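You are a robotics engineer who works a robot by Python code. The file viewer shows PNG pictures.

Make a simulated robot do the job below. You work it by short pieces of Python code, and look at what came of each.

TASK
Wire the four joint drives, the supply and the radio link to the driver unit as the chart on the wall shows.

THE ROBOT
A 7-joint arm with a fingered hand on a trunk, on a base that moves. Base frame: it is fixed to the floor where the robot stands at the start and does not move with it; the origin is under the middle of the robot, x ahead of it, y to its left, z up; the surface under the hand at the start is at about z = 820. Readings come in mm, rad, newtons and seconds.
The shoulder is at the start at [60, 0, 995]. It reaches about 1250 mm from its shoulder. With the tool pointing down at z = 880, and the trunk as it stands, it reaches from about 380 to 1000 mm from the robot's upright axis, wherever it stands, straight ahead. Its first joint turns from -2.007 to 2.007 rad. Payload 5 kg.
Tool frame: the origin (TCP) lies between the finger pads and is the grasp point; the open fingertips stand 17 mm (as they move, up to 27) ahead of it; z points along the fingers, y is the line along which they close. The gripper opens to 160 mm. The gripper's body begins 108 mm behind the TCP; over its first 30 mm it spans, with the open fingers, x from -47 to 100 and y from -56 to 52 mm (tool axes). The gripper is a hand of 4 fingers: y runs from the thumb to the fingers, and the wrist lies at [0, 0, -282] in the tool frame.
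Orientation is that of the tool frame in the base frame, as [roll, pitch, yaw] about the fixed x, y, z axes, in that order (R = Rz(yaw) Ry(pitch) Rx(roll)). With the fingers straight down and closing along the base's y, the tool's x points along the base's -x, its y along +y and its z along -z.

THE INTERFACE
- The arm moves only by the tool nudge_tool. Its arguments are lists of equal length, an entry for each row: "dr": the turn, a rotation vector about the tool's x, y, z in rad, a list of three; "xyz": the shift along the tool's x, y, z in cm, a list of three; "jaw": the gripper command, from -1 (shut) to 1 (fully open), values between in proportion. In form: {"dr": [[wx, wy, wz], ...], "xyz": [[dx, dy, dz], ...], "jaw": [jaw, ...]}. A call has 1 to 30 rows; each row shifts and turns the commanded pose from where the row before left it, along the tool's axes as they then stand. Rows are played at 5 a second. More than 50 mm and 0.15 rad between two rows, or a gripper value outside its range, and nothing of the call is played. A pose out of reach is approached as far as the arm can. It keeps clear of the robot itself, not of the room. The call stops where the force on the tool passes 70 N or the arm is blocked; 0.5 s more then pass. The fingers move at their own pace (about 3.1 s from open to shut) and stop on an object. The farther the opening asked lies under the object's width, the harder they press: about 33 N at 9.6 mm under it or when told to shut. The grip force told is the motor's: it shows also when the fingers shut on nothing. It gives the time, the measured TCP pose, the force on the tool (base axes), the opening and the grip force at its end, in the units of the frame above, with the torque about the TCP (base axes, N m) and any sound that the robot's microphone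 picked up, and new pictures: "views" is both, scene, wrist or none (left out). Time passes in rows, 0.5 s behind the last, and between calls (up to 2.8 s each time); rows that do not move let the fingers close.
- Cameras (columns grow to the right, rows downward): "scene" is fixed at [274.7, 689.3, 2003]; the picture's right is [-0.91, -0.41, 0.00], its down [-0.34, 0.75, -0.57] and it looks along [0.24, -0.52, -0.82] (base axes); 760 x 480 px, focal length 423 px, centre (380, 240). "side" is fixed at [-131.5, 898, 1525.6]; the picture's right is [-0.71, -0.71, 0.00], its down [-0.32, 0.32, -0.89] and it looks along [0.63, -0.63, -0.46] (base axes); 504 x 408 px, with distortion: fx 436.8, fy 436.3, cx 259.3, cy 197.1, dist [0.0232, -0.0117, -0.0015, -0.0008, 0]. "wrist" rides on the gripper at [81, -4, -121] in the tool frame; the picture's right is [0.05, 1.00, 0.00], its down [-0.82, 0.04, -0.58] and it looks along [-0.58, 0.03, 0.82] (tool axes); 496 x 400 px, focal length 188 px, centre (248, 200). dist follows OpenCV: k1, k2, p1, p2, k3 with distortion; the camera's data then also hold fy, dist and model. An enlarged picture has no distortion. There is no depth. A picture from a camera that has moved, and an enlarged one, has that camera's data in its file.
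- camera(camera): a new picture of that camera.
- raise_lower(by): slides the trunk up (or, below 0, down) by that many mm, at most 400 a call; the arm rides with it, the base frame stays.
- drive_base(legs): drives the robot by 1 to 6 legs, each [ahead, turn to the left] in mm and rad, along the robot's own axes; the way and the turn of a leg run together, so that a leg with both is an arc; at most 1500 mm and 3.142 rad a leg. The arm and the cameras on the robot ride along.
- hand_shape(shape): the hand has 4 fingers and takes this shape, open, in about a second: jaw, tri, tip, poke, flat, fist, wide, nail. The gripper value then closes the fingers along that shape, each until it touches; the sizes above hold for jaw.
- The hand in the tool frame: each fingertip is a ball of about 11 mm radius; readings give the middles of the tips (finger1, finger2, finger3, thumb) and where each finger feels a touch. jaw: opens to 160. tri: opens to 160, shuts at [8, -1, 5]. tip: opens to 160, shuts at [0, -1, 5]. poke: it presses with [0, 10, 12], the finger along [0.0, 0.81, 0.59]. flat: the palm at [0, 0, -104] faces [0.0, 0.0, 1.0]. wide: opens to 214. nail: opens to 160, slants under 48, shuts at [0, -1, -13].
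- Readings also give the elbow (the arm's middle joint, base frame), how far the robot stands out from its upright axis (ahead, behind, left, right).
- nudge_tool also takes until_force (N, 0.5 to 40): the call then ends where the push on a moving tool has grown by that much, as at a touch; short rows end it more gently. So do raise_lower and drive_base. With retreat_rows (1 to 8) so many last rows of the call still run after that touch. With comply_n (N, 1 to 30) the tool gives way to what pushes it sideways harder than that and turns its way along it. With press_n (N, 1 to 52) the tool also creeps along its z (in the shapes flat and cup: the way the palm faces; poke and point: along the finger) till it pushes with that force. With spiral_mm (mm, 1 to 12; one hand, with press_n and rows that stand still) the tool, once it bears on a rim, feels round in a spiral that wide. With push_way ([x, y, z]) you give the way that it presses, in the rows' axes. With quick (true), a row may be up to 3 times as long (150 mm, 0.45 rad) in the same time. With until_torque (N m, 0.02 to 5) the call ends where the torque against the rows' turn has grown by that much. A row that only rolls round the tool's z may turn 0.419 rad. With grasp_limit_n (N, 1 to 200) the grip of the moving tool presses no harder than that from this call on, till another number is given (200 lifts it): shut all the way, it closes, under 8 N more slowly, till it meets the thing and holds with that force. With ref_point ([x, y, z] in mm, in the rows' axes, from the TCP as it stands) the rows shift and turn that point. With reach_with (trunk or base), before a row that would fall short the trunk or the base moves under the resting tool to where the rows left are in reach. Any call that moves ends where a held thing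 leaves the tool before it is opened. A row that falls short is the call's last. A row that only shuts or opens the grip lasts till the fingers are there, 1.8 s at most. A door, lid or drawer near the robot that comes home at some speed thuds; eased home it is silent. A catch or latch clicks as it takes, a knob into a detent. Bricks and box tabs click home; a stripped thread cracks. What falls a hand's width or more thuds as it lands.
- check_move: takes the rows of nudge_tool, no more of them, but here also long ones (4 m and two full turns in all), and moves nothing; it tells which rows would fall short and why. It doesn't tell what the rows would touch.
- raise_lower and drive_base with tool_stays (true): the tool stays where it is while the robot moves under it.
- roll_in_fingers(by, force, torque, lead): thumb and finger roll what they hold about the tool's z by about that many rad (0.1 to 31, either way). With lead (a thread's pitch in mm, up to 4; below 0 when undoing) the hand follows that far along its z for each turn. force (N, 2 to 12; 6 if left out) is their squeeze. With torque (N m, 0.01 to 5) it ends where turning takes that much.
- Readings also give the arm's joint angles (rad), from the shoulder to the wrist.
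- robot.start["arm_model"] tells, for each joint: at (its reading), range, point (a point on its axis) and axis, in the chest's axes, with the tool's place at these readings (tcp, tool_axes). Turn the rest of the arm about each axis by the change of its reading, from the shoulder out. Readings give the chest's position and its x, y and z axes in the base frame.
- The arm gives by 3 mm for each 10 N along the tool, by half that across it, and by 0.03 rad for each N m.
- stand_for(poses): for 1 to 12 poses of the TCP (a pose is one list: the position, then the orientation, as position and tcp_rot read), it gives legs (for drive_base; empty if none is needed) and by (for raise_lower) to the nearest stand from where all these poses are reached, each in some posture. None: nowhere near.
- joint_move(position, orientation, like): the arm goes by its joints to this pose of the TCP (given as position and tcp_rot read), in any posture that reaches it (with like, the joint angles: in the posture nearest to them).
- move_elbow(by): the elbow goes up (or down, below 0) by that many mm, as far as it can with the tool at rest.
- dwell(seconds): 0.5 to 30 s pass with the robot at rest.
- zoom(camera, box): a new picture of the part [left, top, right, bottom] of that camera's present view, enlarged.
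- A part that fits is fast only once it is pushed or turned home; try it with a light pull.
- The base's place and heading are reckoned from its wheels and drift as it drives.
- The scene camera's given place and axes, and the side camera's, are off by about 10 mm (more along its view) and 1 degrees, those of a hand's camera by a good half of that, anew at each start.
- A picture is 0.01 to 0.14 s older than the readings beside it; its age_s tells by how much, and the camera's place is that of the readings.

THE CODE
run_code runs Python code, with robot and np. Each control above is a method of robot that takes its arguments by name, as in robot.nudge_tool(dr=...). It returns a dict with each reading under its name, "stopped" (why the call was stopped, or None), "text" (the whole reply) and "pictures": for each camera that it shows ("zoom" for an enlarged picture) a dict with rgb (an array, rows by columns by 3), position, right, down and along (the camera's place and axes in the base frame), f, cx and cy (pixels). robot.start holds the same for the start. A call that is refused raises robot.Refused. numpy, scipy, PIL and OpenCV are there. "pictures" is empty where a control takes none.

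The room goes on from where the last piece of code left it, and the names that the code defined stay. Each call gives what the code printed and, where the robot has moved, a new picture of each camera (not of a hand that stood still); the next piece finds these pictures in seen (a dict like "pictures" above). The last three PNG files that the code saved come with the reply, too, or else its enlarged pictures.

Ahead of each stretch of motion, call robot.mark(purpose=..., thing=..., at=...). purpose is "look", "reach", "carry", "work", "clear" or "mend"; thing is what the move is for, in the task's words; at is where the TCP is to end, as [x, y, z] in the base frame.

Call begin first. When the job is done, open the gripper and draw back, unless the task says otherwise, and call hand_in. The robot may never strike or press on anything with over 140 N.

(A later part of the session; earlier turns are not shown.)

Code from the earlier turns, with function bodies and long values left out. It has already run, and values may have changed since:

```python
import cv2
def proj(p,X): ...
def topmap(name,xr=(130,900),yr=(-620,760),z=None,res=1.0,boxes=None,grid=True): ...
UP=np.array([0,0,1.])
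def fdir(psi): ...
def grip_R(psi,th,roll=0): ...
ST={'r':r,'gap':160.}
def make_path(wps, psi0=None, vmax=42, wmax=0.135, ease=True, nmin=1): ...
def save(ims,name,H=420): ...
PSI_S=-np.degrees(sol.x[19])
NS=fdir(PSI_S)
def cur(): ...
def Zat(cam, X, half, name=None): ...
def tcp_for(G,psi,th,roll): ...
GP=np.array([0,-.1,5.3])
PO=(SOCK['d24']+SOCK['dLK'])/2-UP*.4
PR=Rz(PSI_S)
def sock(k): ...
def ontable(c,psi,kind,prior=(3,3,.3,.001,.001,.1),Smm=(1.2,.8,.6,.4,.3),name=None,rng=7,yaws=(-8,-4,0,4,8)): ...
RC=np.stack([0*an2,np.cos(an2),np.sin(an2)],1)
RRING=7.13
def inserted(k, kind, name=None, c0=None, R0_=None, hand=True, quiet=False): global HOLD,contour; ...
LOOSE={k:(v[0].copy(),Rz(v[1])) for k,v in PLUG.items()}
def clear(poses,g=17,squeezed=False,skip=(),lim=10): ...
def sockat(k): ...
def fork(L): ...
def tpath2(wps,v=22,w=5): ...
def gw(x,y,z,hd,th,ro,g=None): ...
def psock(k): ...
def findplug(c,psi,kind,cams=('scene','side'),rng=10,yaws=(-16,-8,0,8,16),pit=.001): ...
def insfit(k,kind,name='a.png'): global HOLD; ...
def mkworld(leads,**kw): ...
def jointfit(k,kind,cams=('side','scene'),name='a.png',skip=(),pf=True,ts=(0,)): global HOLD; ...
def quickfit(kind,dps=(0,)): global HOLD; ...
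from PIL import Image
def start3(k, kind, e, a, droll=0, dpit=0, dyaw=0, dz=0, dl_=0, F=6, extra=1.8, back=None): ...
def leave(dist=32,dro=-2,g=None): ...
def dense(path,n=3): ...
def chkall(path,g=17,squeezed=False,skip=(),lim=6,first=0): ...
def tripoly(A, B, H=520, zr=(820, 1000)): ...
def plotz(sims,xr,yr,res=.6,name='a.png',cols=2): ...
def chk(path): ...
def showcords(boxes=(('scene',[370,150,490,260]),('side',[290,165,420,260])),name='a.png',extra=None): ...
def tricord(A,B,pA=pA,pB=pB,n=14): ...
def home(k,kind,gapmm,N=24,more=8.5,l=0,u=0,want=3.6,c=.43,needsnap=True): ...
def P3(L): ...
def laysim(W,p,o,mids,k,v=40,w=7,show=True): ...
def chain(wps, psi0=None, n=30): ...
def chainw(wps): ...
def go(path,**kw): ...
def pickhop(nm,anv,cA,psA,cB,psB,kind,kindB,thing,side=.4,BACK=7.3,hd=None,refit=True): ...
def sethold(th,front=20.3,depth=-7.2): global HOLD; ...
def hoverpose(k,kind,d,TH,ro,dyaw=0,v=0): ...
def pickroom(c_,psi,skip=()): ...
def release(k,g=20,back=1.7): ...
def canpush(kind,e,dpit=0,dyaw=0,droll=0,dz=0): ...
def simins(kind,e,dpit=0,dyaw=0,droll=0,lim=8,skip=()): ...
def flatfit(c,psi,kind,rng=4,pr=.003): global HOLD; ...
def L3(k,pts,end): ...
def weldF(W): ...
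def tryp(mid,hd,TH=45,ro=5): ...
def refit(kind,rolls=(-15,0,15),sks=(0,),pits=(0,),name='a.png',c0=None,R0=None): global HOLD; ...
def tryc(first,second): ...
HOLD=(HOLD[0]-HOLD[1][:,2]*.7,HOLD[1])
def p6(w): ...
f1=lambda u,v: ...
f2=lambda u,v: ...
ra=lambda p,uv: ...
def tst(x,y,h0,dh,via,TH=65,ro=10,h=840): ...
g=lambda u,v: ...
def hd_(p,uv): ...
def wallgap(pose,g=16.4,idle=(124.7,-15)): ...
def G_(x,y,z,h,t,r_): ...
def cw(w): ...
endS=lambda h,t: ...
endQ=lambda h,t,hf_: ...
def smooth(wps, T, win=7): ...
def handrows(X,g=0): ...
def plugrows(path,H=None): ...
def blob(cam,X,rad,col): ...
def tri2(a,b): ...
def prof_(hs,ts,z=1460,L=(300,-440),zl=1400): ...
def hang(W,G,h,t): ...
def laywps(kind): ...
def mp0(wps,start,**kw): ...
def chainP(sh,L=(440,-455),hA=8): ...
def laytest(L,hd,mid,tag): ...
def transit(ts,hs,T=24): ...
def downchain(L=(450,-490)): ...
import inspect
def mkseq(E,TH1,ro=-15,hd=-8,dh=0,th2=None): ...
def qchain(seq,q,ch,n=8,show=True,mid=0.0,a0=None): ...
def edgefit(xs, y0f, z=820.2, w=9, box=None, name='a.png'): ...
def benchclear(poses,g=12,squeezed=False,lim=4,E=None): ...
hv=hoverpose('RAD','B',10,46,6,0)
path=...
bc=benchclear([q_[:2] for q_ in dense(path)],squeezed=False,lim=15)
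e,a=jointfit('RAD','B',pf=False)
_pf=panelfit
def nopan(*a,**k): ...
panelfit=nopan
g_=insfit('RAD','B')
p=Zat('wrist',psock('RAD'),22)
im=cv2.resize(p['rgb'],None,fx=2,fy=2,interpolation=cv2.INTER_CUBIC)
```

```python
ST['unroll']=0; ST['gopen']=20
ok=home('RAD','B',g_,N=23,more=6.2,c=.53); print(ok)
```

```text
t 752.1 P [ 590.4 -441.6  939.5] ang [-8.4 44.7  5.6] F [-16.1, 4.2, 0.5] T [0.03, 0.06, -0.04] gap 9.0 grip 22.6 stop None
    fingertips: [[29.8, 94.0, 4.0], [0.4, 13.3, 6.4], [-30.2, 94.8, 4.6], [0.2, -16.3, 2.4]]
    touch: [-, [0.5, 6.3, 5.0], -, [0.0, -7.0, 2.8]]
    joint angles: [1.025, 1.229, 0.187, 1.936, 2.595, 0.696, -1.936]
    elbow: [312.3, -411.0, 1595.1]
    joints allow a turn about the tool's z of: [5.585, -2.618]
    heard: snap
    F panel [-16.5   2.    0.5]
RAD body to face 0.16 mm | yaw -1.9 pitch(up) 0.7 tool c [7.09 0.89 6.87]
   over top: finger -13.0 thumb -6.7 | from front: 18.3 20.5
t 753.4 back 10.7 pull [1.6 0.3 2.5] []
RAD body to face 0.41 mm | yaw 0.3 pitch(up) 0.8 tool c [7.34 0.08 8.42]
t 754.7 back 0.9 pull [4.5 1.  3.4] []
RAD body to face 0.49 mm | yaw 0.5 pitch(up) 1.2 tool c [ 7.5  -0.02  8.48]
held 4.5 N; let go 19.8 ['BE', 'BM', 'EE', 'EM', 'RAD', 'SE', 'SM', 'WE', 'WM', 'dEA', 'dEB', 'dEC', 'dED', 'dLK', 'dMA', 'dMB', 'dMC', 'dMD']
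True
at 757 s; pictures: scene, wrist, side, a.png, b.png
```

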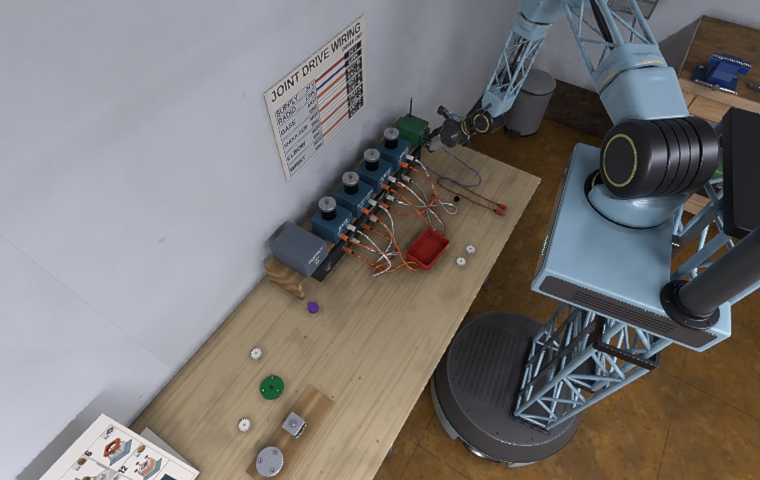

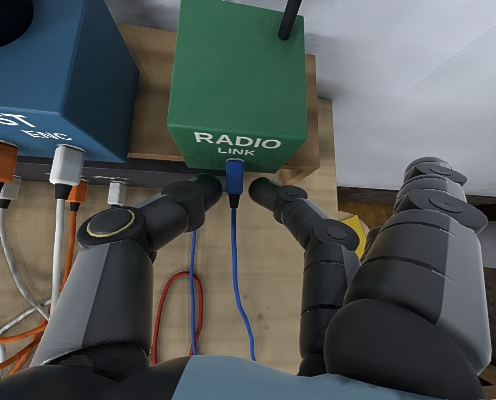

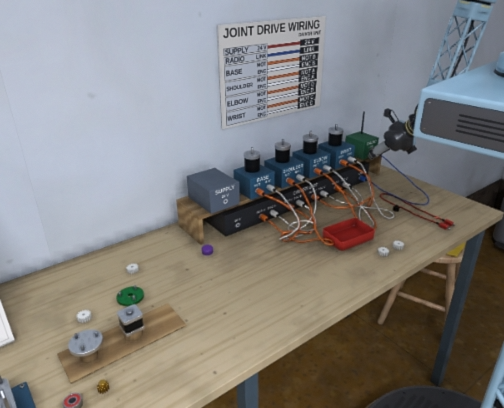

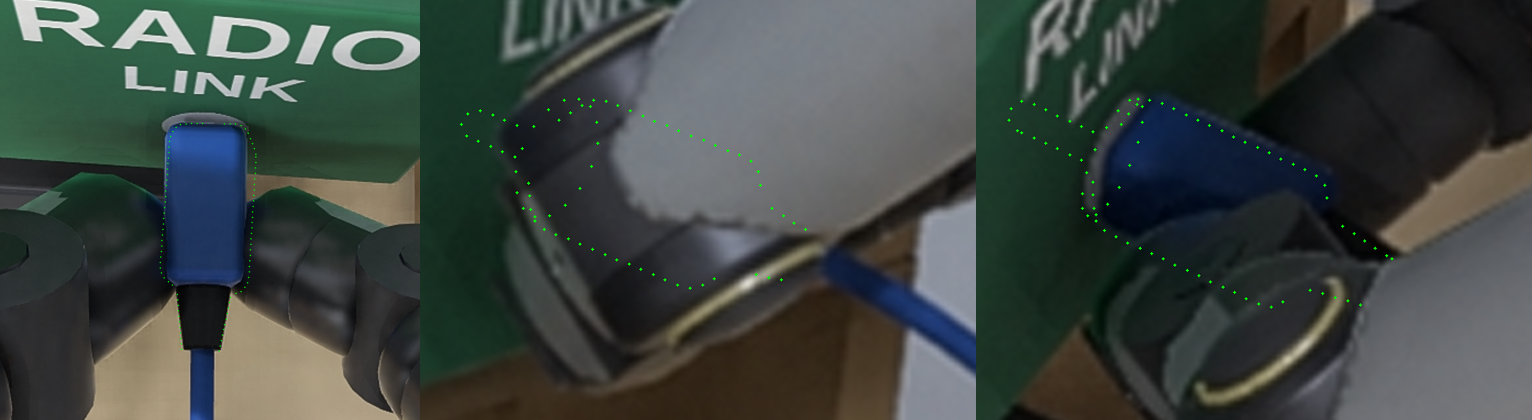

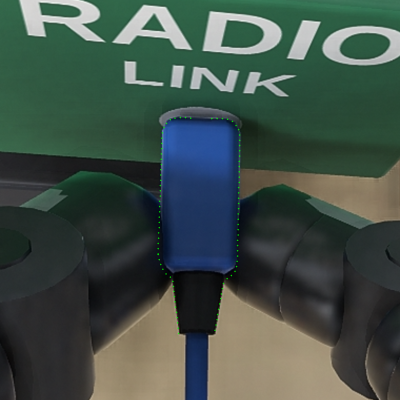

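```python
ims=[]
for k in ('RAD','WE','WM'):
    ims.append(Zat('wrist',psock(k)-NS*8,18)['rgb'])
save(ims,'a.png',480)
ims=[]
for k in ('RAD','WE','WM','EE','EM','SE','SM','BE','BM'):
    p=Zat('scene',sock(k),10); s=5; I=cv2.resize(p['rgb'],None,fx=s,fy=s,interpolation=cv2.INTER_CUBIC); u,v=(proj(p,sock(k))*s).astype(int); ims.append(I[v-130:v+150,u-90:u+170].copy())
    cv2.putText(ims[-1],k,(4,18),0,.6,(0,255,0),2)
Image.fromarray(np.vstack([np.hstack(ims[:5]),np.hstack(ims[5:]+[ims[0]*0])])).save('b.png')
g_,im=inserted('RAD','B',hand=False,c0=psock('RAD')-NS*13,R0_=cur()[1]@HOLD[1])
```

```text
RAD body to face 0.80 mm | yaw -0.1 pitch(up) 2.1 tool c [ 9.04 -0.66  8.19]
at 757 s; pictures: a.png, b.png
```

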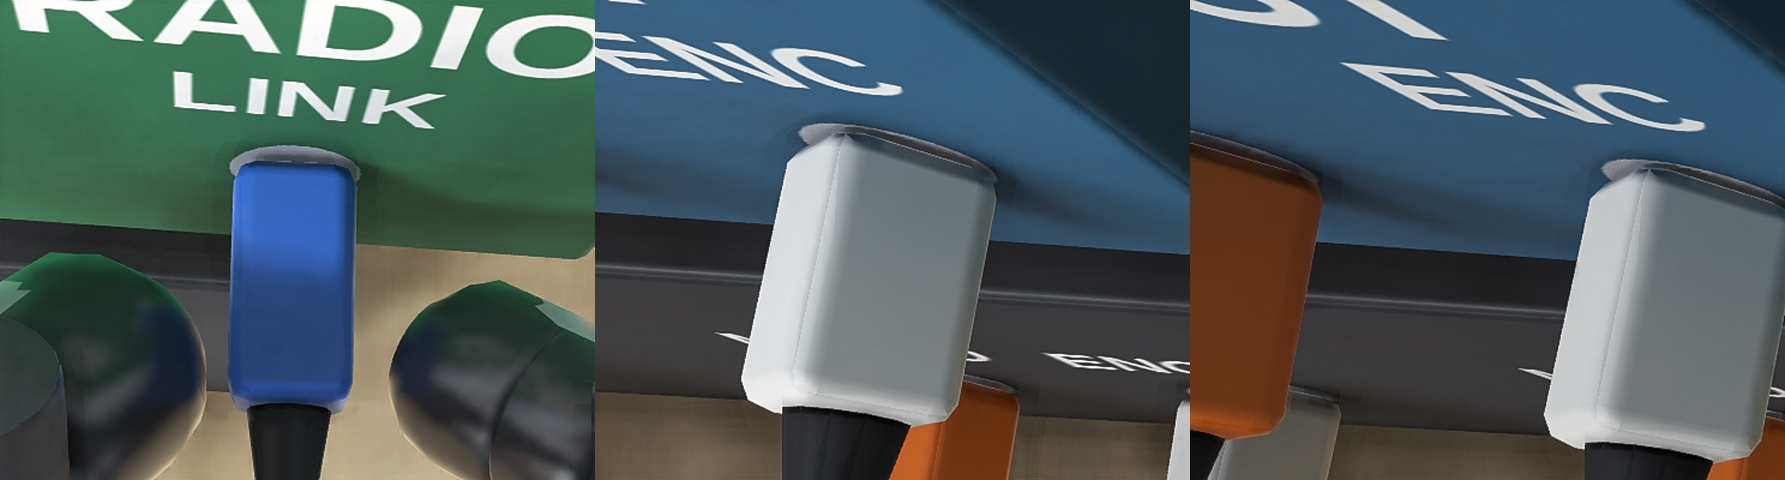

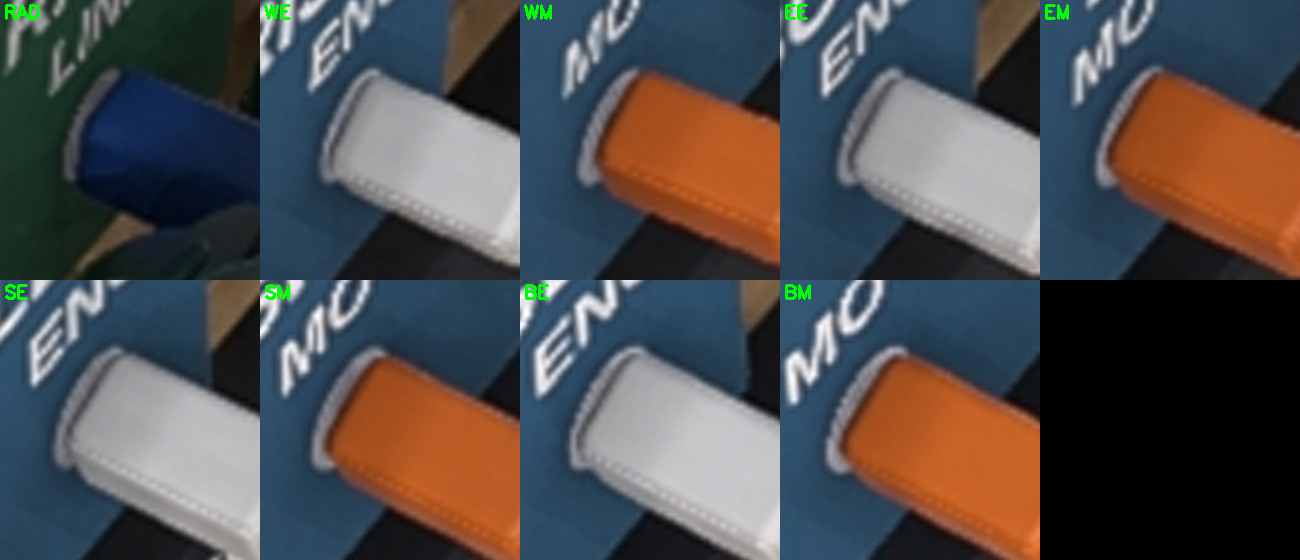

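```python
ST['cmd']=cur()
GW=psock('WM')-NS*19.6-UP*.4; RW=grip_R(PSI_S,53,28); PW=GW-RW@GP
hvW=(PW-RW[:,2]*26,PSI_S,53,28,20)
L0=leave(42,0,20)
wps=[leave(20,0,20),L0,((L0[0]+hvW[0])/2+UP*16-NS*12,PSI_S,50,17,20),(PW-RW[:,2]*42+UP*4,PSI_S,53,27,20),hvW]
path=make_path(wps); chkall(path,g=20,lim=9); print(chk(path)); print(cw(wps+[(PW,PSI_S,53,28,20),(PW+NS*8,PSI_S,53,28,5)]))
print(clear([(PW,RW)],g=20,lim=8),clear([(PW,RW)],g=10,squeezed=True,lim=8))
```

```text
8 rows {'RAD/ftip': 6.7, 'RAD/ttip': -1.7, 'RADboot/ttip': 1.7, 'WMboot/ttip': 7.9} {'W1up/tMCP': 6.3, 'W1up/tprox': 7.6, 'W1up/tmid': 9.6, 'O2up/ttip': 10.4}
would fall short: row 5, 6, 7, 8 (row 5: joint 5 at its end (1 is at the shoulder); short by 25.0 mm and 0.052 rad; another postur
would fall short: row 4, 5, 6, 7 (row 4: joint 5 at its end (1 is at the shoulder); short by 78.0 mm and 0.157 rad; another posture of the arm reaches the last 
{'WE/ftip': 0.8, 'WEboot/ftip': 6.0, 'WM/ftip': 4.2, 'WM/ttip': -3.2, 'WMboot/ttip': 2.4, 'module/tnail': 4.8} {'WE/ftip': 3.4, 'WEboot/fDIP': 7.4, 'WM/tnail': 4.3, 'WM/ftip': -0.3, 'WM/ttip': -8.1, 'WMboot/ftip': 4.8, 'WMboot/ttip': -2.2, 'module/tnail': 4.8}
at 757 s; pictures: scene, wrist, side
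```

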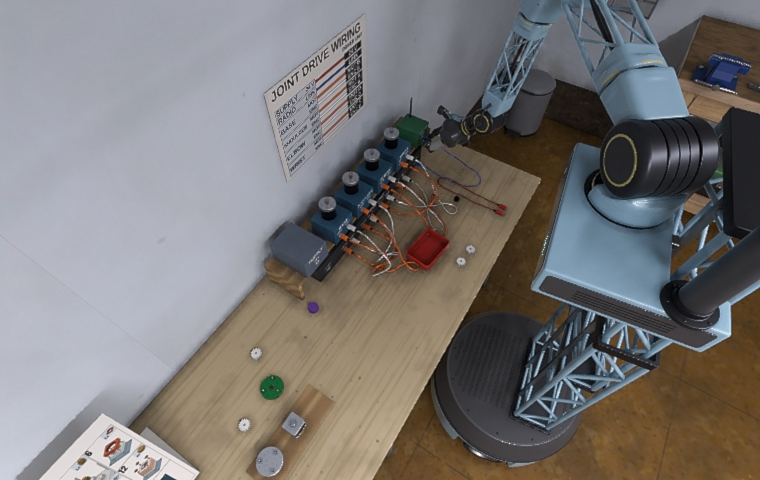

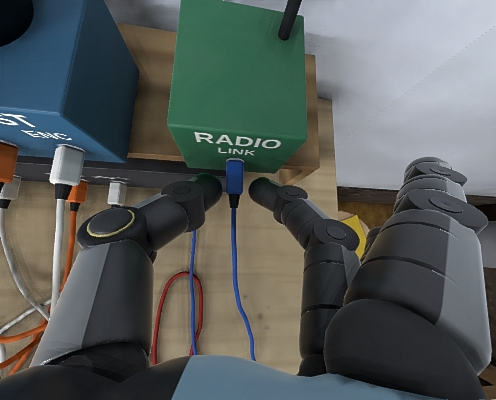

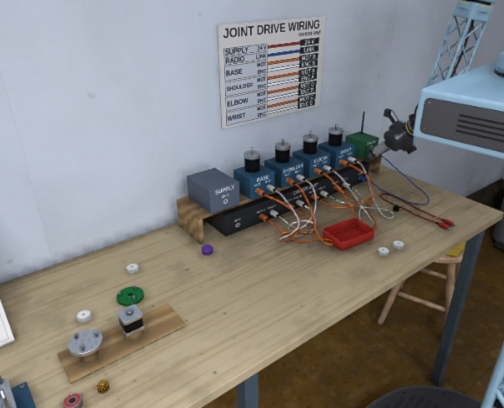

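```python
topmap('a.png',(170,660),(-560,-120),res=.5)
p=Zat('side',np.array([430,-370,850.]),170); Image.fromarray(p['rgb']).resize((1008,816),Image.BICUBIC).save('b.png'); PS=p
cRa,psRa,i1=findplug((262.5,-345.3),167,'R',rng=5,yaws=(-4,0,4)); cRb,psRb,i2=findplug((265.9,-314.7),172,'R',rng=5,yaws=(-4,0,4))
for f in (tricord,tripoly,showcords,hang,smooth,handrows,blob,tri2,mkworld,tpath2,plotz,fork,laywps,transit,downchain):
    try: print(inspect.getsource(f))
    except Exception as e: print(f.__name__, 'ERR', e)
```

```text
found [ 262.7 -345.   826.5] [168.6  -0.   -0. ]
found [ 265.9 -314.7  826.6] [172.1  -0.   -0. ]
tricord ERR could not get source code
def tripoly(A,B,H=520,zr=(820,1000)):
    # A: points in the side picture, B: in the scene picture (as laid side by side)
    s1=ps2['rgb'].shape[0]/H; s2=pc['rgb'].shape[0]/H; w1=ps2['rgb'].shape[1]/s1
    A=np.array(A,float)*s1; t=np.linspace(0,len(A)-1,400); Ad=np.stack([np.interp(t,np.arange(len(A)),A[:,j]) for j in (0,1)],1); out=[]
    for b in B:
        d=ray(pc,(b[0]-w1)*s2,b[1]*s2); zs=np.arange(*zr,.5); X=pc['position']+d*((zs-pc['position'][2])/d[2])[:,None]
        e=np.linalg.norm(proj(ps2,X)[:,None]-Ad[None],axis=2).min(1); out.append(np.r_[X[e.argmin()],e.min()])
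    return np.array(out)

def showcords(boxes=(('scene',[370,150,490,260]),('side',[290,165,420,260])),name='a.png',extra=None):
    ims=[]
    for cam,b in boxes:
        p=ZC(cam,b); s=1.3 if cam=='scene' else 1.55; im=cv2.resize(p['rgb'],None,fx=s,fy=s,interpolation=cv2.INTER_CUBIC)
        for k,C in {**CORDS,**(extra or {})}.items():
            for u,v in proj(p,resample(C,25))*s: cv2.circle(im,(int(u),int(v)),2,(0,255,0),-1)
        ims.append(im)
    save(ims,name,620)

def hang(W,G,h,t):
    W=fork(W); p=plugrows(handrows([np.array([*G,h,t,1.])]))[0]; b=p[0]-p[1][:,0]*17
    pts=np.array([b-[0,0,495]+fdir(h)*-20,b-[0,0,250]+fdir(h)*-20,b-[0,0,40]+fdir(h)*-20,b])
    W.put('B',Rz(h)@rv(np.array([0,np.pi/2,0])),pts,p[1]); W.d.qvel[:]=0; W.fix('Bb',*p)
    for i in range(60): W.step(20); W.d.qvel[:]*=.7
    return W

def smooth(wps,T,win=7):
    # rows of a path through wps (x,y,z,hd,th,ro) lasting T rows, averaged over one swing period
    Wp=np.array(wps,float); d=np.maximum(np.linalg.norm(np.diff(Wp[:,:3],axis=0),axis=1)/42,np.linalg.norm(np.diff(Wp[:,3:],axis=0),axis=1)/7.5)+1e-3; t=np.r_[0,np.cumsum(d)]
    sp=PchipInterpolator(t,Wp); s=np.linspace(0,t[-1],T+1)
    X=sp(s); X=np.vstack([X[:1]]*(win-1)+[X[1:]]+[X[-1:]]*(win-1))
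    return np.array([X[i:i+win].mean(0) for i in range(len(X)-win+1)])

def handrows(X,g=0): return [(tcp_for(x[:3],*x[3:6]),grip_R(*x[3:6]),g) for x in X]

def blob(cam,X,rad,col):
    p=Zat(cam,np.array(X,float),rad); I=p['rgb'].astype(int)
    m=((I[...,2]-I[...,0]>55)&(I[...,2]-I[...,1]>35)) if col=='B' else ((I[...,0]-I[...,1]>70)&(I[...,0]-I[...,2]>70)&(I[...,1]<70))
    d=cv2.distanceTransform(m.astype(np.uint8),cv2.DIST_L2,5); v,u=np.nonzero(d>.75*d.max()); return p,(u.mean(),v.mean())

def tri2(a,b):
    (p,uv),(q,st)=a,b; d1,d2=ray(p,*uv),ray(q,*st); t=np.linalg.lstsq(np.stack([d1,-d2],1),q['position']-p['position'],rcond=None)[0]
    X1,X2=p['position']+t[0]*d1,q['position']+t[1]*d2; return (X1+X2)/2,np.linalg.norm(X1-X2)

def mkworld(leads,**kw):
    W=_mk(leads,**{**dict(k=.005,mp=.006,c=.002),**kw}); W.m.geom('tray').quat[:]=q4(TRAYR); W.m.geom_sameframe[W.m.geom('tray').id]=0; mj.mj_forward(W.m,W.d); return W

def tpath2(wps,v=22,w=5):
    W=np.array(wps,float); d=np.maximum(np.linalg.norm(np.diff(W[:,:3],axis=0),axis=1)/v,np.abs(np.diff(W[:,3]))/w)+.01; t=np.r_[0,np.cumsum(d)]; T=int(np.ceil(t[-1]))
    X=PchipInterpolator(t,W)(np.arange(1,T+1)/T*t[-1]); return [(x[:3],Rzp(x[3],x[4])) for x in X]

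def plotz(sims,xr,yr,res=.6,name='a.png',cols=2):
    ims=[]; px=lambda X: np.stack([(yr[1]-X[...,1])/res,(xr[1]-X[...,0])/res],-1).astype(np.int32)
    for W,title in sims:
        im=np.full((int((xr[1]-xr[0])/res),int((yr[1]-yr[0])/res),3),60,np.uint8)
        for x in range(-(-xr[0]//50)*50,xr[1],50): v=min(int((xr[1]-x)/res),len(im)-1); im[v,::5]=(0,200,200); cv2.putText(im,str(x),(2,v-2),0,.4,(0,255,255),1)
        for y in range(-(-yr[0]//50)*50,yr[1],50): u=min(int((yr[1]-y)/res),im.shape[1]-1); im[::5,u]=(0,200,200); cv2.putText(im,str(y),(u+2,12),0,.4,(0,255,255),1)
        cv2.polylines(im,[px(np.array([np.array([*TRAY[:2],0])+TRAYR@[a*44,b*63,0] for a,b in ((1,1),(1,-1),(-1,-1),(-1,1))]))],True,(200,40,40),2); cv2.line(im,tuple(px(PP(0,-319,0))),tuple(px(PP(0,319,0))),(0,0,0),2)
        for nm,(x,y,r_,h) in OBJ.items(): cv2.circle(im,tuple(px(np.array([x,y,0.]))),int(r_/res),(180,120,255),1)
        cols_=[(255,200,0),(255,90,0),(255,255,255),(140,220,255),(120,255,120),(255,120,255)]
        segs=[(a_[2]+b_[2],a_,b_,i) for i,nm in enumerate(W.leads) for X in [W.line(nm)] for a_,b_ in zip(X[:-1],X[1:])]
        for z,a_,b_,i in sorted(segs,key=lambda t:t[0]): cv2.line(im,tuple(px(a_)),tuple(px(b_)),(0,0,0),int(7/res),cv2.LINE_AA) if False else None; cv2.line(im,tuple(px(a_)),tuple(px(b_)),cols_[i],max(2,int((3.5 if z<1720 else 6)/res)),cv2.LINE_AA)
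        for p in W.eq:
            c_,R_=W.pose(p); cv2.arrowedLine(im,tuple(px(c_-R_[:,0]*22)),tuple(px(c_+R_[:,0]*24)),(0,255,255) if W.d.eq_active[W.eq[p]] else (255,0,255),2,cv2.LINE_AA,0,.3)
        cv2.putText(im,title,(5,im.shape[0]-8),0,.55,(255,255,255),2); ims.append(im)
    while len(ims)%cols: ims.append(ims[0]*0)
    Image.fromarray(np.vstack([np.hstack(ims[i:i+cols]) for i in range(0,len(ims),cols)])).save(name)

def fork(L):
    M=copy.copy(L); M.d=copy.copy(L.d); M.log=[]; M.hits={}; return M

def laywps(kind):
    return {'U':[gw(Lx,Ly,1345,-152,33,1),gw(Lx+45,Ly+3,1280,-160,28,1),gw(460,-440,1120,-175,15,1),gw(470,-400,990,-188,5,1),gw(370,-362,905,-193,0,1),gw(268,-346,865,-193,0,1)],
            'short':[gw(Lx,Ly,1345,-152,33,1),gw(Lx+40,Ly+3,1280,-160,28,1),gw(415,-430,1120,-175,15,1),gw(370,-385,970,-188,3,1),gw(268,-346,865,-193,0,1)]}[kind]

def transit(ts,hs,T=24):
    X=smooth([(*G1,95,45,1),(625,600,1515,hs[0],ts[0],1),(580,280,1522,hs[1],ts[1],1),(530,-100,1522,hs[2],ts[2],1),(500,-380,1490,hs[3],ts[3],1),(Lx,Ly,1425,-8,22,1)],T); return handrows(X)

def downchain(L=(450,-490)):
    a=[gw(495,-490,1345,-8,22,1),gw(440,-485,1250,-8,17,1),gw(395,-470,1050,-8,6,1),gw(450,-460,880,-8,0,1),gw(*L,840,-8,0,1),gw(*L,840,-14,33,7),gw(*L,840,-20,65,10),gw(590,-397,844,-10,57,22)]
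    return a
at 757 s; pictures: a.png, b.png
```

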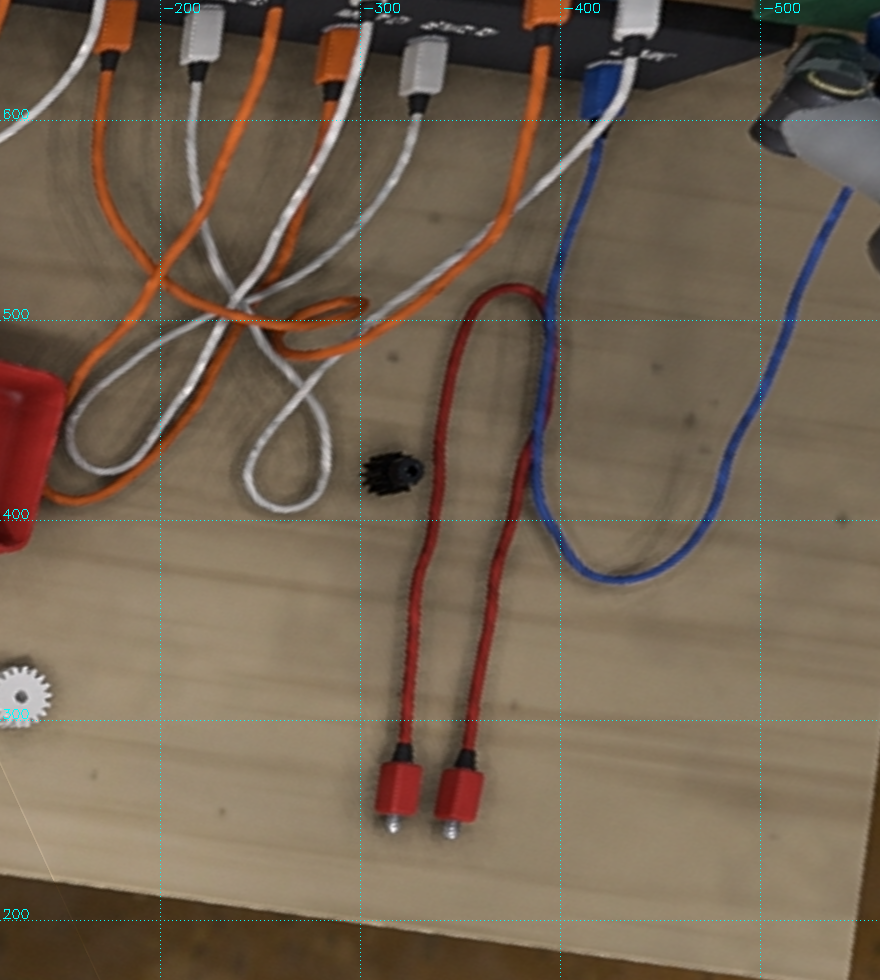

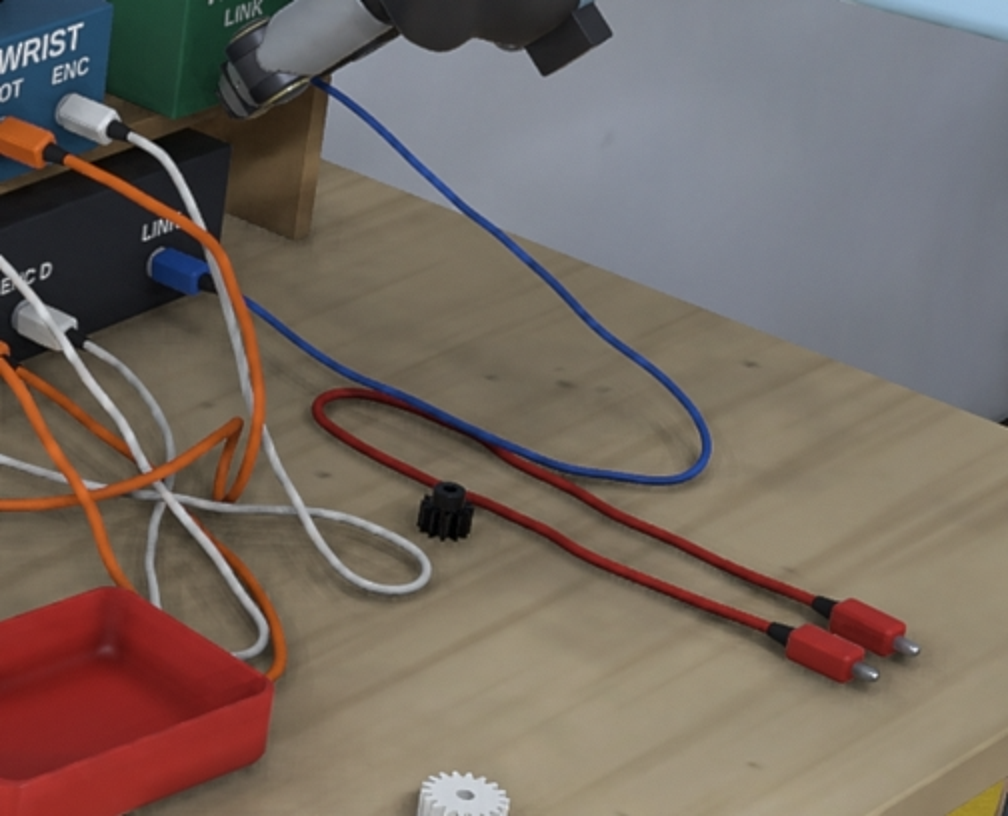

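```python
pS=Zat('side',np.array([590,80,880.]),150); Image.fromarray(pS['rgb']).resize((1008,816),Image.BICUBIC).save('a.png')
pC=Zat('scene',np.array([570,60,870.]),160); Image.fromarray(pC['rgb']).resize((1216,768),Image.BICUBIC).save('b.png')
panelfit=_pf; ST['pan']=(PO,PR)
for k in ('d24','SUP'):
  for TH in (45,53,60):
    out=[]
    for ro in (0,5,10,15,22,30):
        Gs=sock(k)-NS*19.5; pose=(tcp_for(Gs,PSI_S,TH,ro),grip_R(PSI_S,TH,ro))
        c_={**clear([pose],g=10,squeezed=True,lim=8),**clear([pose],g=20,lim=5)}; out.append((ro,{str(a):b for a,b in c_.items() if 'tnail' not in a and 'tip' not in a}))
    print(k,TH,out)
```

```text
d24 45 [(0, {'table/f3': -6.4, 'dMA/f1': 4.3, 'dMAboot/f3': 4.5, 'driver/f1': 0.9}), (5, {'table/f3': 2.1, 'dMA/f3': 5.8, 'dMAboot/f3': -0.6, 'driver/f1': 0.9}), (10, {'dMA/f3': 5.4, 'dMAboot/f3': -2.9, 'driver/f1': 3.5, 'BM/f1': 4.8, 'BMboot/f1': 1.5}), (15, {'dMA/f3': 5.4, 'dMAboot/f3': -2.8, 'BM/f1': -1.1, 'driver/f1': -11.1, 'shelf/f1': 4.3, 'module/f1': 1.7, 'BMboot/f1': -3.2}), (22, {'dMAboot/f3': 4.6, 'BM/f1': -9.5, 'driver/f1': -1.4, 'shelf/f1': -1.0, 'module/f1': 0.9, 'BE/f1': -1.0, 'BMboot/f1': -8.7}), (30, {'table/tDIP': 4.5, 'BM/f1': -16.3, 'shelf/f1': -1.1, 'module/f1': 0.9, 'BMboot/f1': -9.5})]
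d24 53 [(0, {'table/f3': 0.9, 'dMA/f1': 6.8, 'dMAboot/f3': 5.9, 'driver/f1': -7.7}), (5, {'table/f3': -0.9, 'dMA/f3': 4.0, 'dMAboot/f3': -0.4, 'driver/f1': -7.7}), (10, {'table/f3': 7.7, 'dMA/f3': 2.5, 'dMAboot/f3': -4.3, 'driver/f1': -7.7}), (15, {'dMA/f3': 2.6, 'dMAboot/f3': -4.4, 'driver/f1': -7.3, 'shelf/f1': 5.2, 'BM/f1': 5.0, 'BMboot/f1': 2.9}), (22, {'dMA/f3': 4.4, 'dMAboot/f3': 1.4, 'BM/f1': -5.0, 'driver/f1': 1.4, 'shelf/f1': 2.3, 'module/f1': 0.1, 'BE/f1': -1.3, 'BMboot/f1': -5.9}), (30, {'table/tmid': 7.7, 'table/tDIP': 1.7, 'table/tMCP': 4.7, 'BM/f1': -12.7, 'shelf/f1': 2.3, 'module/f1': -7.7, 'BMboot/f1': -13.8})]
d24 60 [(0, {'table/f3': -3.1, 'dMAboot/f3': 7.3, 'driver/f1': -4.5}), (5, {'table/f3': -3.1, 'dMA/f3': 2.8, 'dMAboot/f3': 0.4, 'driver/f1': -4.5, 'dEAboot/f3': 4.4}), (10, {'table/f3': 5.5, 'dMA/f3': -0.2, 'dMAboot/f3': -5.2, 'driver/f1': -4.5, 'dEAboot/f3': 4.4}), (15, {'dMA/f3': -0.2, 'dMAboot/f3': -5.6, 'driver/f1': -3.6, 'shelf/f1': 7.1}), (22, {'table/tDIP': 3.8, 'table/tMCP': 7.6, 'dMA/f3': 1.0, 'dMAboot/f3': -0.5, 'BM/f1': -0.2, 'driver/f1': 4.1, 'shelf/f1': 5.5, 'module/f1': 0.0, 'BE/f1': -1.3, 'BEboot/f1': 4.4, 'BMboot/f1': -2.2}), (30, {'table/tprox': 5.0, 'table/tmid': 3.1, 'table/tDIP': -0.9, 'table/tMCP': -1.0, 'BM/f1': -9.2, 'shelf/f1': 5.5, 'module/f1': -4.5, 'BMboot/f1': -12.3})]
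SUP 45 [(0, {'BM/f1': 7.5, 'module/f1': 0.9}), (5, {'BMboot/f3': 4.8, 'module/f1': 0.9}), (10, {'BM/f3': 7.4, 'BMboot/f3': 2.5, 'module/f1': 4.7}), (15, {'BM/f3': 7.5, 'BMboot/f3': 2.8, 'module/f1': -8.6}), (22, {'module/f1': 3.3}), (30, {'supply/f1': 6.6})]
SUP 53 [(0, {'module/f1': -7.7}), (5, {'BM/f3': 6.3, 'BMboot/f3': 5.3, 'module/f1': -7.7}), (10, {'BM/f3': 4.6, 'BMboot/f3': 1.0, 'module/f1': -7.7}), (15, {'BM/f3': 4.5, 'BMboot/f3': 0.8, 'module/f1': -5.4}), (22, {'BM/f3': 6.8, 'BMboot/f3': 6.0, 'module/f1': 6.0}), (30, {})]
SUP 60 [(0, {'module/f1': -4.5}), (5, {'BM/f3': 5.2, 'BMboot/f3': 6.3, 'module/f1': -4.5}), (10, {'BM/f3': 1.9, 'BMboot/f3': 0.7, 'module/f1': -4.5}), (15, {'BM/f3': 1.8, 'BMboot/f3': -0.2, 'module/f1': -2.0}), (22, {'BM/f3': 3.3, 'BMboot/f3': 3.7}), (30, {})]
at 757 s; pictures: a.png, b.png
```

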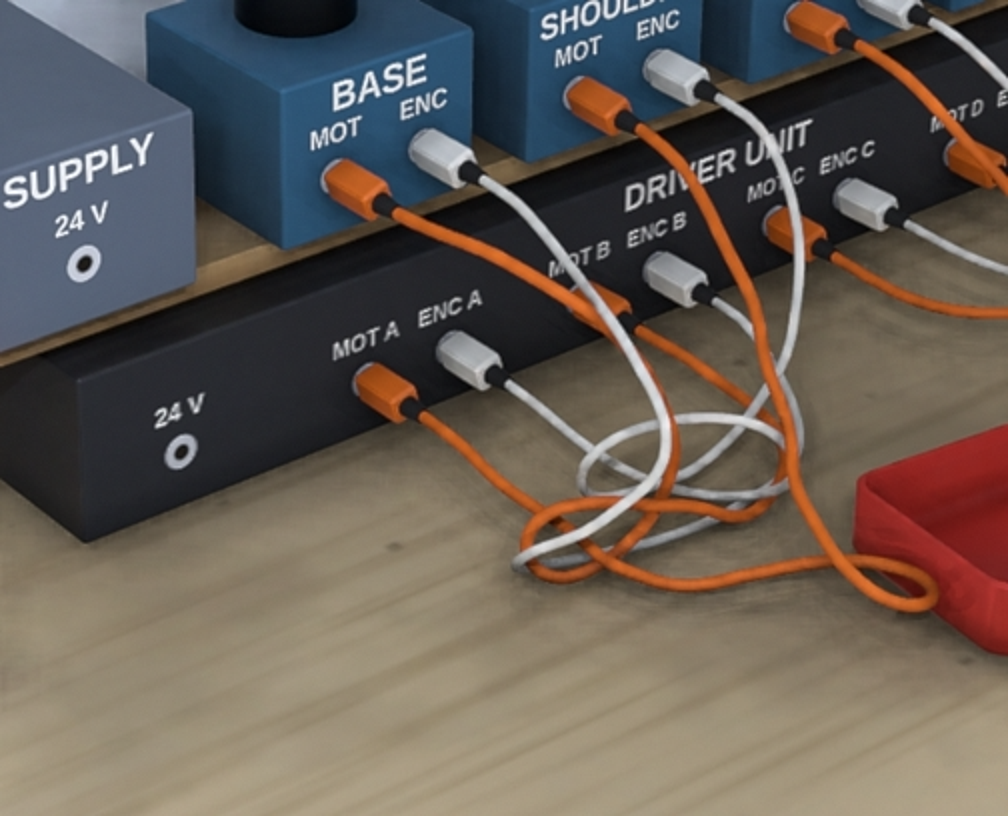

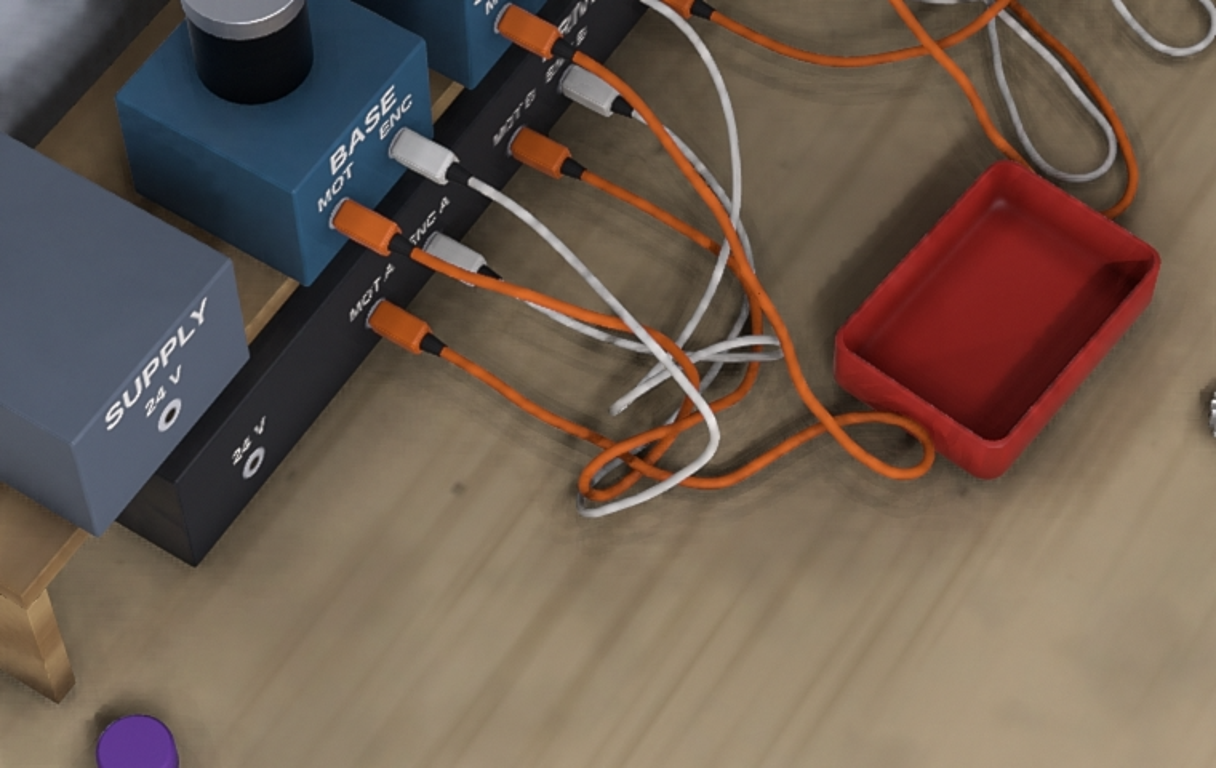

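```python
ST['cmd']=cur(); ch=np.array(ST['r']['chest position']); q=np.array(ST['r']['joint angles'])
GR=cRa-fdir(psRa)*7.5; AR=cRb-fdir(psRb)*2.5+np.array([0,5,0])
def apprR(sgn,rm=-8,tm=6):
    H=psRa if sgn>0 else psRa-360; hh=lambda f_: -8+(H+8)*f_
    return [leave(35,0,18),gw(505,-425,985,hh(.12),26,rm*.6,17),gw(400,-395,965,hh(.5),tm,rm if sgn<0 else 0,17),gw(295,-355,905,hh(.92),0,1,16.4),gw(GR[0],GR[1],862,H,0,1,16.4)],H
for sgn in (1,-1):
    ap,H=apprR(sgn); seq=ap+[gw(GR[0],GR[1],833,H,0,1,16.4),gw(GR[0],GR[1],833,H,0,1,5),gw(AR[0],AR[1],840,H+3,0,1,5),gw(AR[0],AR[1],840,H-3,33,7,5),gw(AR[0],AR[1],840,H-9,67,11,5)]
    print(sgn,cw(seq)); o=qchain(seq,q,ch,show=False); print(o[[1,2,3,4,8,9]].round(2))
```

```text
1 every row is in reach
[[   1.63    1.31    0.83    1.92    1.87   -0.36   -1.84    0.     55.65 -492.21 1564.2 ]
 [   1.59    1.29    0.83    2.02    1.67   -0.74   -2.74    0.     74.09 -488.91 1577.58]
 [   1.19    1.12    0.2     2.21    0.79   -0.23   -3.      0.    236.72 -431.16 1645.72]
 [   1.19    1.21    0.15    2.19    0.52   -0.27   -3.      0.    240.92 -445.49 1601.21]
 [   0.35    1.44   -0.48    1.85    0.71    0.64   -2.66    0.    516.06 -192.63 1490.58]
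 [   0.29    1.76   -0.6     1.34    0.44    1.38   -2.35    0.    509.24 -163.55 1334.09]]
-1 every row is in reach
[[   1.02    1.01    0.18    2.11    2.86    0.36   -1.7     0.    292.79 -376.37 1695.54]
 [   0.79    0.98   -0.06    2.18    2.86    0.2    -0.37    0.    358.87 -315.42 1708.38]
 [   0.94    1.1    -0.04    2.2     2.86    0.15    0.83    0.    326.04 -377.21 1653.43]
 [   0.96    1.2    -0.06    2.19    2.86    0.24    1.06    0.    328.6  -395.72 1605.78]
 [   0.76    1.33   -0.05    1.85    2.86   -0.53    1.28    0.    411.47 -343.75 1540.48]
 [   0.74    1.62   -0.01    1.34    2.86   -1.34    1.3     0.    420.69 -335.19 1396.05]]
at 757 s; pictures: scene, wrist, side
```

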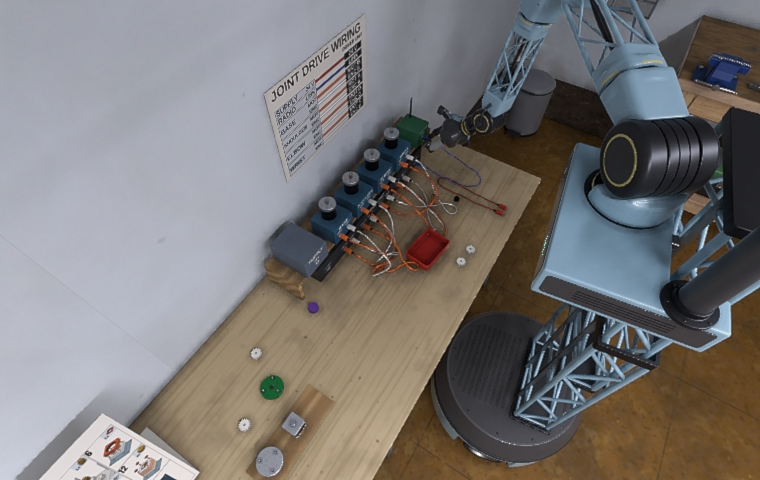

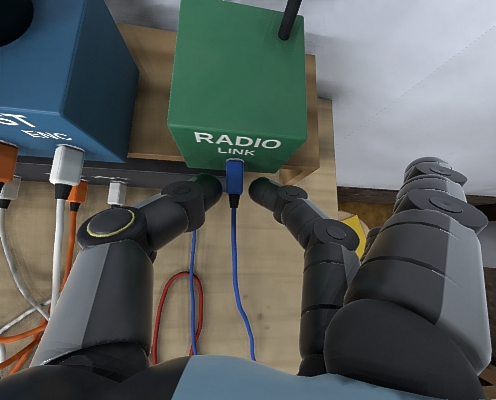

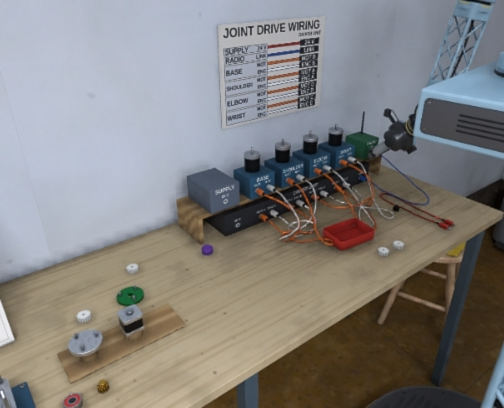

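```python
GR=cRb-fdir(psRb)*7.3; lf=np.cross(UP,fdir(psRb)); AR=cRa+lf*10-fdir(psRa)*2.5; H=psRb
Gh=GR-lf*6
appr=[leave(35,0,20),gw(510,-425,985,14,34,0,20),gw(405,-375,965,85,25,0,20),gw(305,-330,905,152,8,1,20),gw(Gh[0],Gh[1],862,H,0,1,20)]
seq=appr+[gw(GR[0],GR[1],833,H,0,1,20),gw(GR[0],GR[1],833,H,0,1,5),gw(AR[0],AR[1],840,H+2,0,1,5),gw(AR[0],AR[1],840,H-3,33,7,5),gw(AR[0],AR[1],840,H-8,67,11,5)]
tr=[(285,-365,1100,152,55,4),(300,-355,1330,138,48,1),(340,-310,1450,120,45,1),(420,-120,1490,100,45,1),(420,130,1490,88,45,1),(345,350,1410,82,45,1),(340,350,1340,82,45,1),(345,230,1180,70,45,1),(430,150,1000,30,48,5),(580,160,880,-5,53,15),(650,151,844,-9,55,20)]
seq2=seq+[gw(*t,0) for t in tr]
print(cw(seq)); print(cw(seq2[:17]))
o=qchain(seq2,q,ch,show=False); print(o.round(2))
path=make_path(appr); chkall(path,g=20,lim=12,skip=('RAD',)); print(chk(path))
```

```text
every row is in reach
would fall short: row 16, 17 (row 16: joint 4 at its end (1 is at the shoulder); short by 99.0 mm and 0.035 rad; the last pose is in reach with the trunk moved 
[[   1.06    1.18    0.18    2.02    2.58    0.74   -1.95    0.    295.86 -413.32 1615.13]
 [   1.36    1.12    0.42    1.97    1.59    0.21   -1.45    0.    166.71 -454.51 1645.95]
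 [   0.95    1.07   -0.02    1.85    0.51    0.62   -1.35    0.    318.51 -376.21 1665.76]
 [   0.85    1.1    -0.04    2.16    0.01    0.01   -1.96    0.    358.97 -352.04 1651.52]
 [   0.9     1.21   -0.05    2.24   -0.2    -0.3    -2.16    0.    350.73 -381.33 1600.34]
 [   0.91    1.27   -0.05    2.19   -0.2    -0.31   -2.17    0.    352.24 -389.47 1570.59]
 [   0.91    1.27   -0.05    2.19   -0.2    -0.31   -2.17    0.    352.24 -389.47 1570.59]
 [   0.98    1.25   -0.06    2.14   -0.27   -0.24   -2.2     0.    322.71 -406.91 1583.56]
 [   0.72    1.35   -0.15    1.79   -0.14    0.56   -2.06    0.    423.95 -331.59 1534.27]
 [   0.63    1.65   -0.2     1.28   -0.15    1.34   -2.03    0.    449.16 -297.72 1383.28]
 [   0.64    1.06   -0.26    1.76   -0.06    1.27   -1.96    0.    412.37 -282.33 1673.38]
 [   0.63    0.63   -0.35    1.86    0.02    1.51   -1.85    0.    309.09 -203.77 1845.67]
 [   0.59    0.43   -0.4     1.85    0.19    1.69   -1.6     0.    246.17 -149.1  1903.49]
 [   0.37    0.18   -0.34    2.09    0.53    1.56   -1.1     0.    167.63  -60.31 1949.49]
 [   0.1    -0.11   -0.1     2.4     0.86    1.16   -0.65    0.     42.07   -4.16 1966.05]
 [  -0.23   -0.09    0.28    2.57    1.51    0.61   -0.66    0.13   47.12    9.7  1966.04]
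 [  -0.25    0.08    0.3     2.57    1.86    0.58   -1.08    0.3   130.85   31.23 1959.18]
 [  -0.13    0.56    0.06    2.57    2.33    0.93   -1.91    0.71  351.65   40.49 1865.9 ]
 [   0.2     1.41    0.31    2.57    2.86    1.56   -2.32    0.14  545.51  -88.73 1504.59]
 [   0.69    2.18    0.9     2.08    2.86    1.78   -3.      0.19  380.72 -225.48 1158.96]
 [   0.61    2.2     0.97    1.87    2.86    1.73   -3.      0.23  394.27 -194.61 1152.73]]
27 rows {'RADboot/ftip': 9.6, 'RADboot/ttip': 1.8, 'radio/tnail': 11.8} {}
every row is in reach
at 757 s; pictures: scene, wrist, side
```

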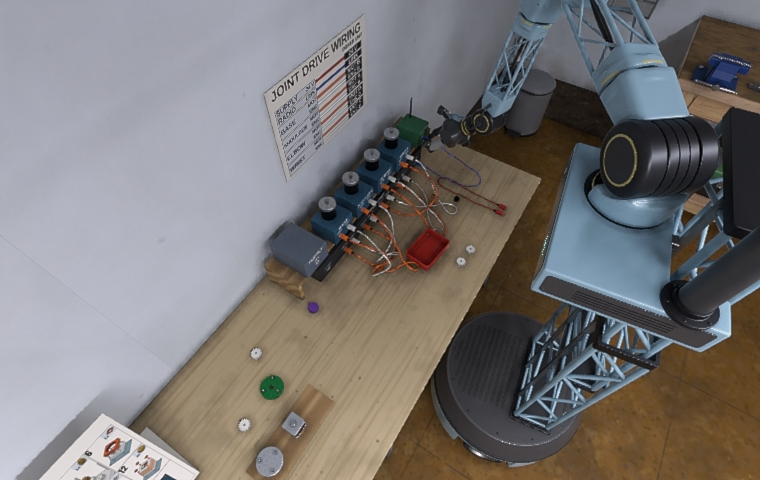

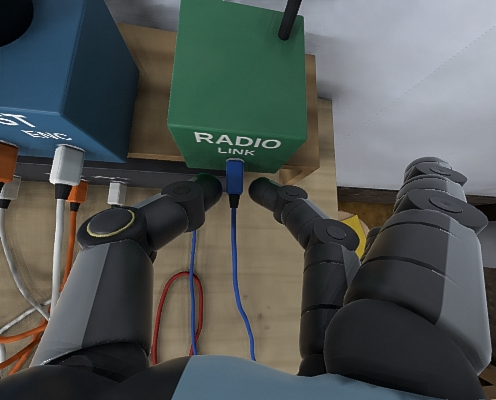

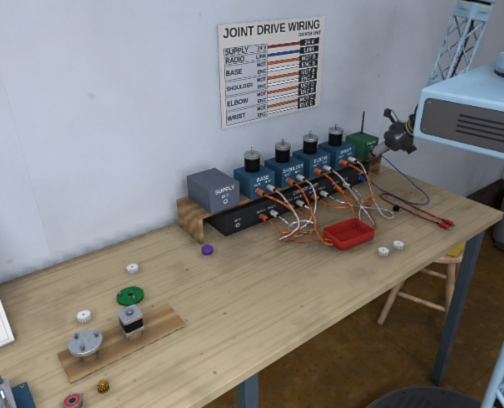

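```python
robot.mark(purpose='reach',thing='first plug of the red lead',at=[round(GR[0]),round(GR[1]),838])
r=go(path)
cRb,psRb,im1=ontable(cRb,psRb,'R',rng=7); cRa,psRa,im2=ontable(cRa+np.array([0,-4,0]),psRa,'R',rng=5); save([im1,im2],'a.png',450)
print(np.cross(UP,fdir(psRb))@(cRa-cRb),fdir(psRb)@(cRa-cRb))
```

```text
27 rows: every row is in reach
t 762.9 P [ 273.3 -310.3  869.2] ang [171.9  -0.1   1.1] F [-1.2, 0.2, -1.0] T [0.03, -0.04, 0.01] gap 19.6 grip 0.1 stop None
    fingertips: [[30.0, 124.5, -14.5], [0.5, 20.6, 6.4], [-30.0, 124.9, -15.0], [0.9, -22.0, 4.0]]
    joint angles: [0.909, 1.206, -0.049, 2.244, -0.202, -0.305, -2.164]
    elbow: [346.3, -381.8, 1603.4]
    joints allow a turn about the tool's z of: [4.189, -2.443]
    off aim [-0.95  0.97  0.42] [ 0.03 -0.09 -0.08]
on table [ 265.19 -315.37  825.55] [171.5  -0.    0. ]
on table [ 261.73 -345.54  825.76] [168.4  -0.    0. ]
30.353187753662816 -1.021606351513902
at 763 s; pictures: scene, wrist, side, a.png
```

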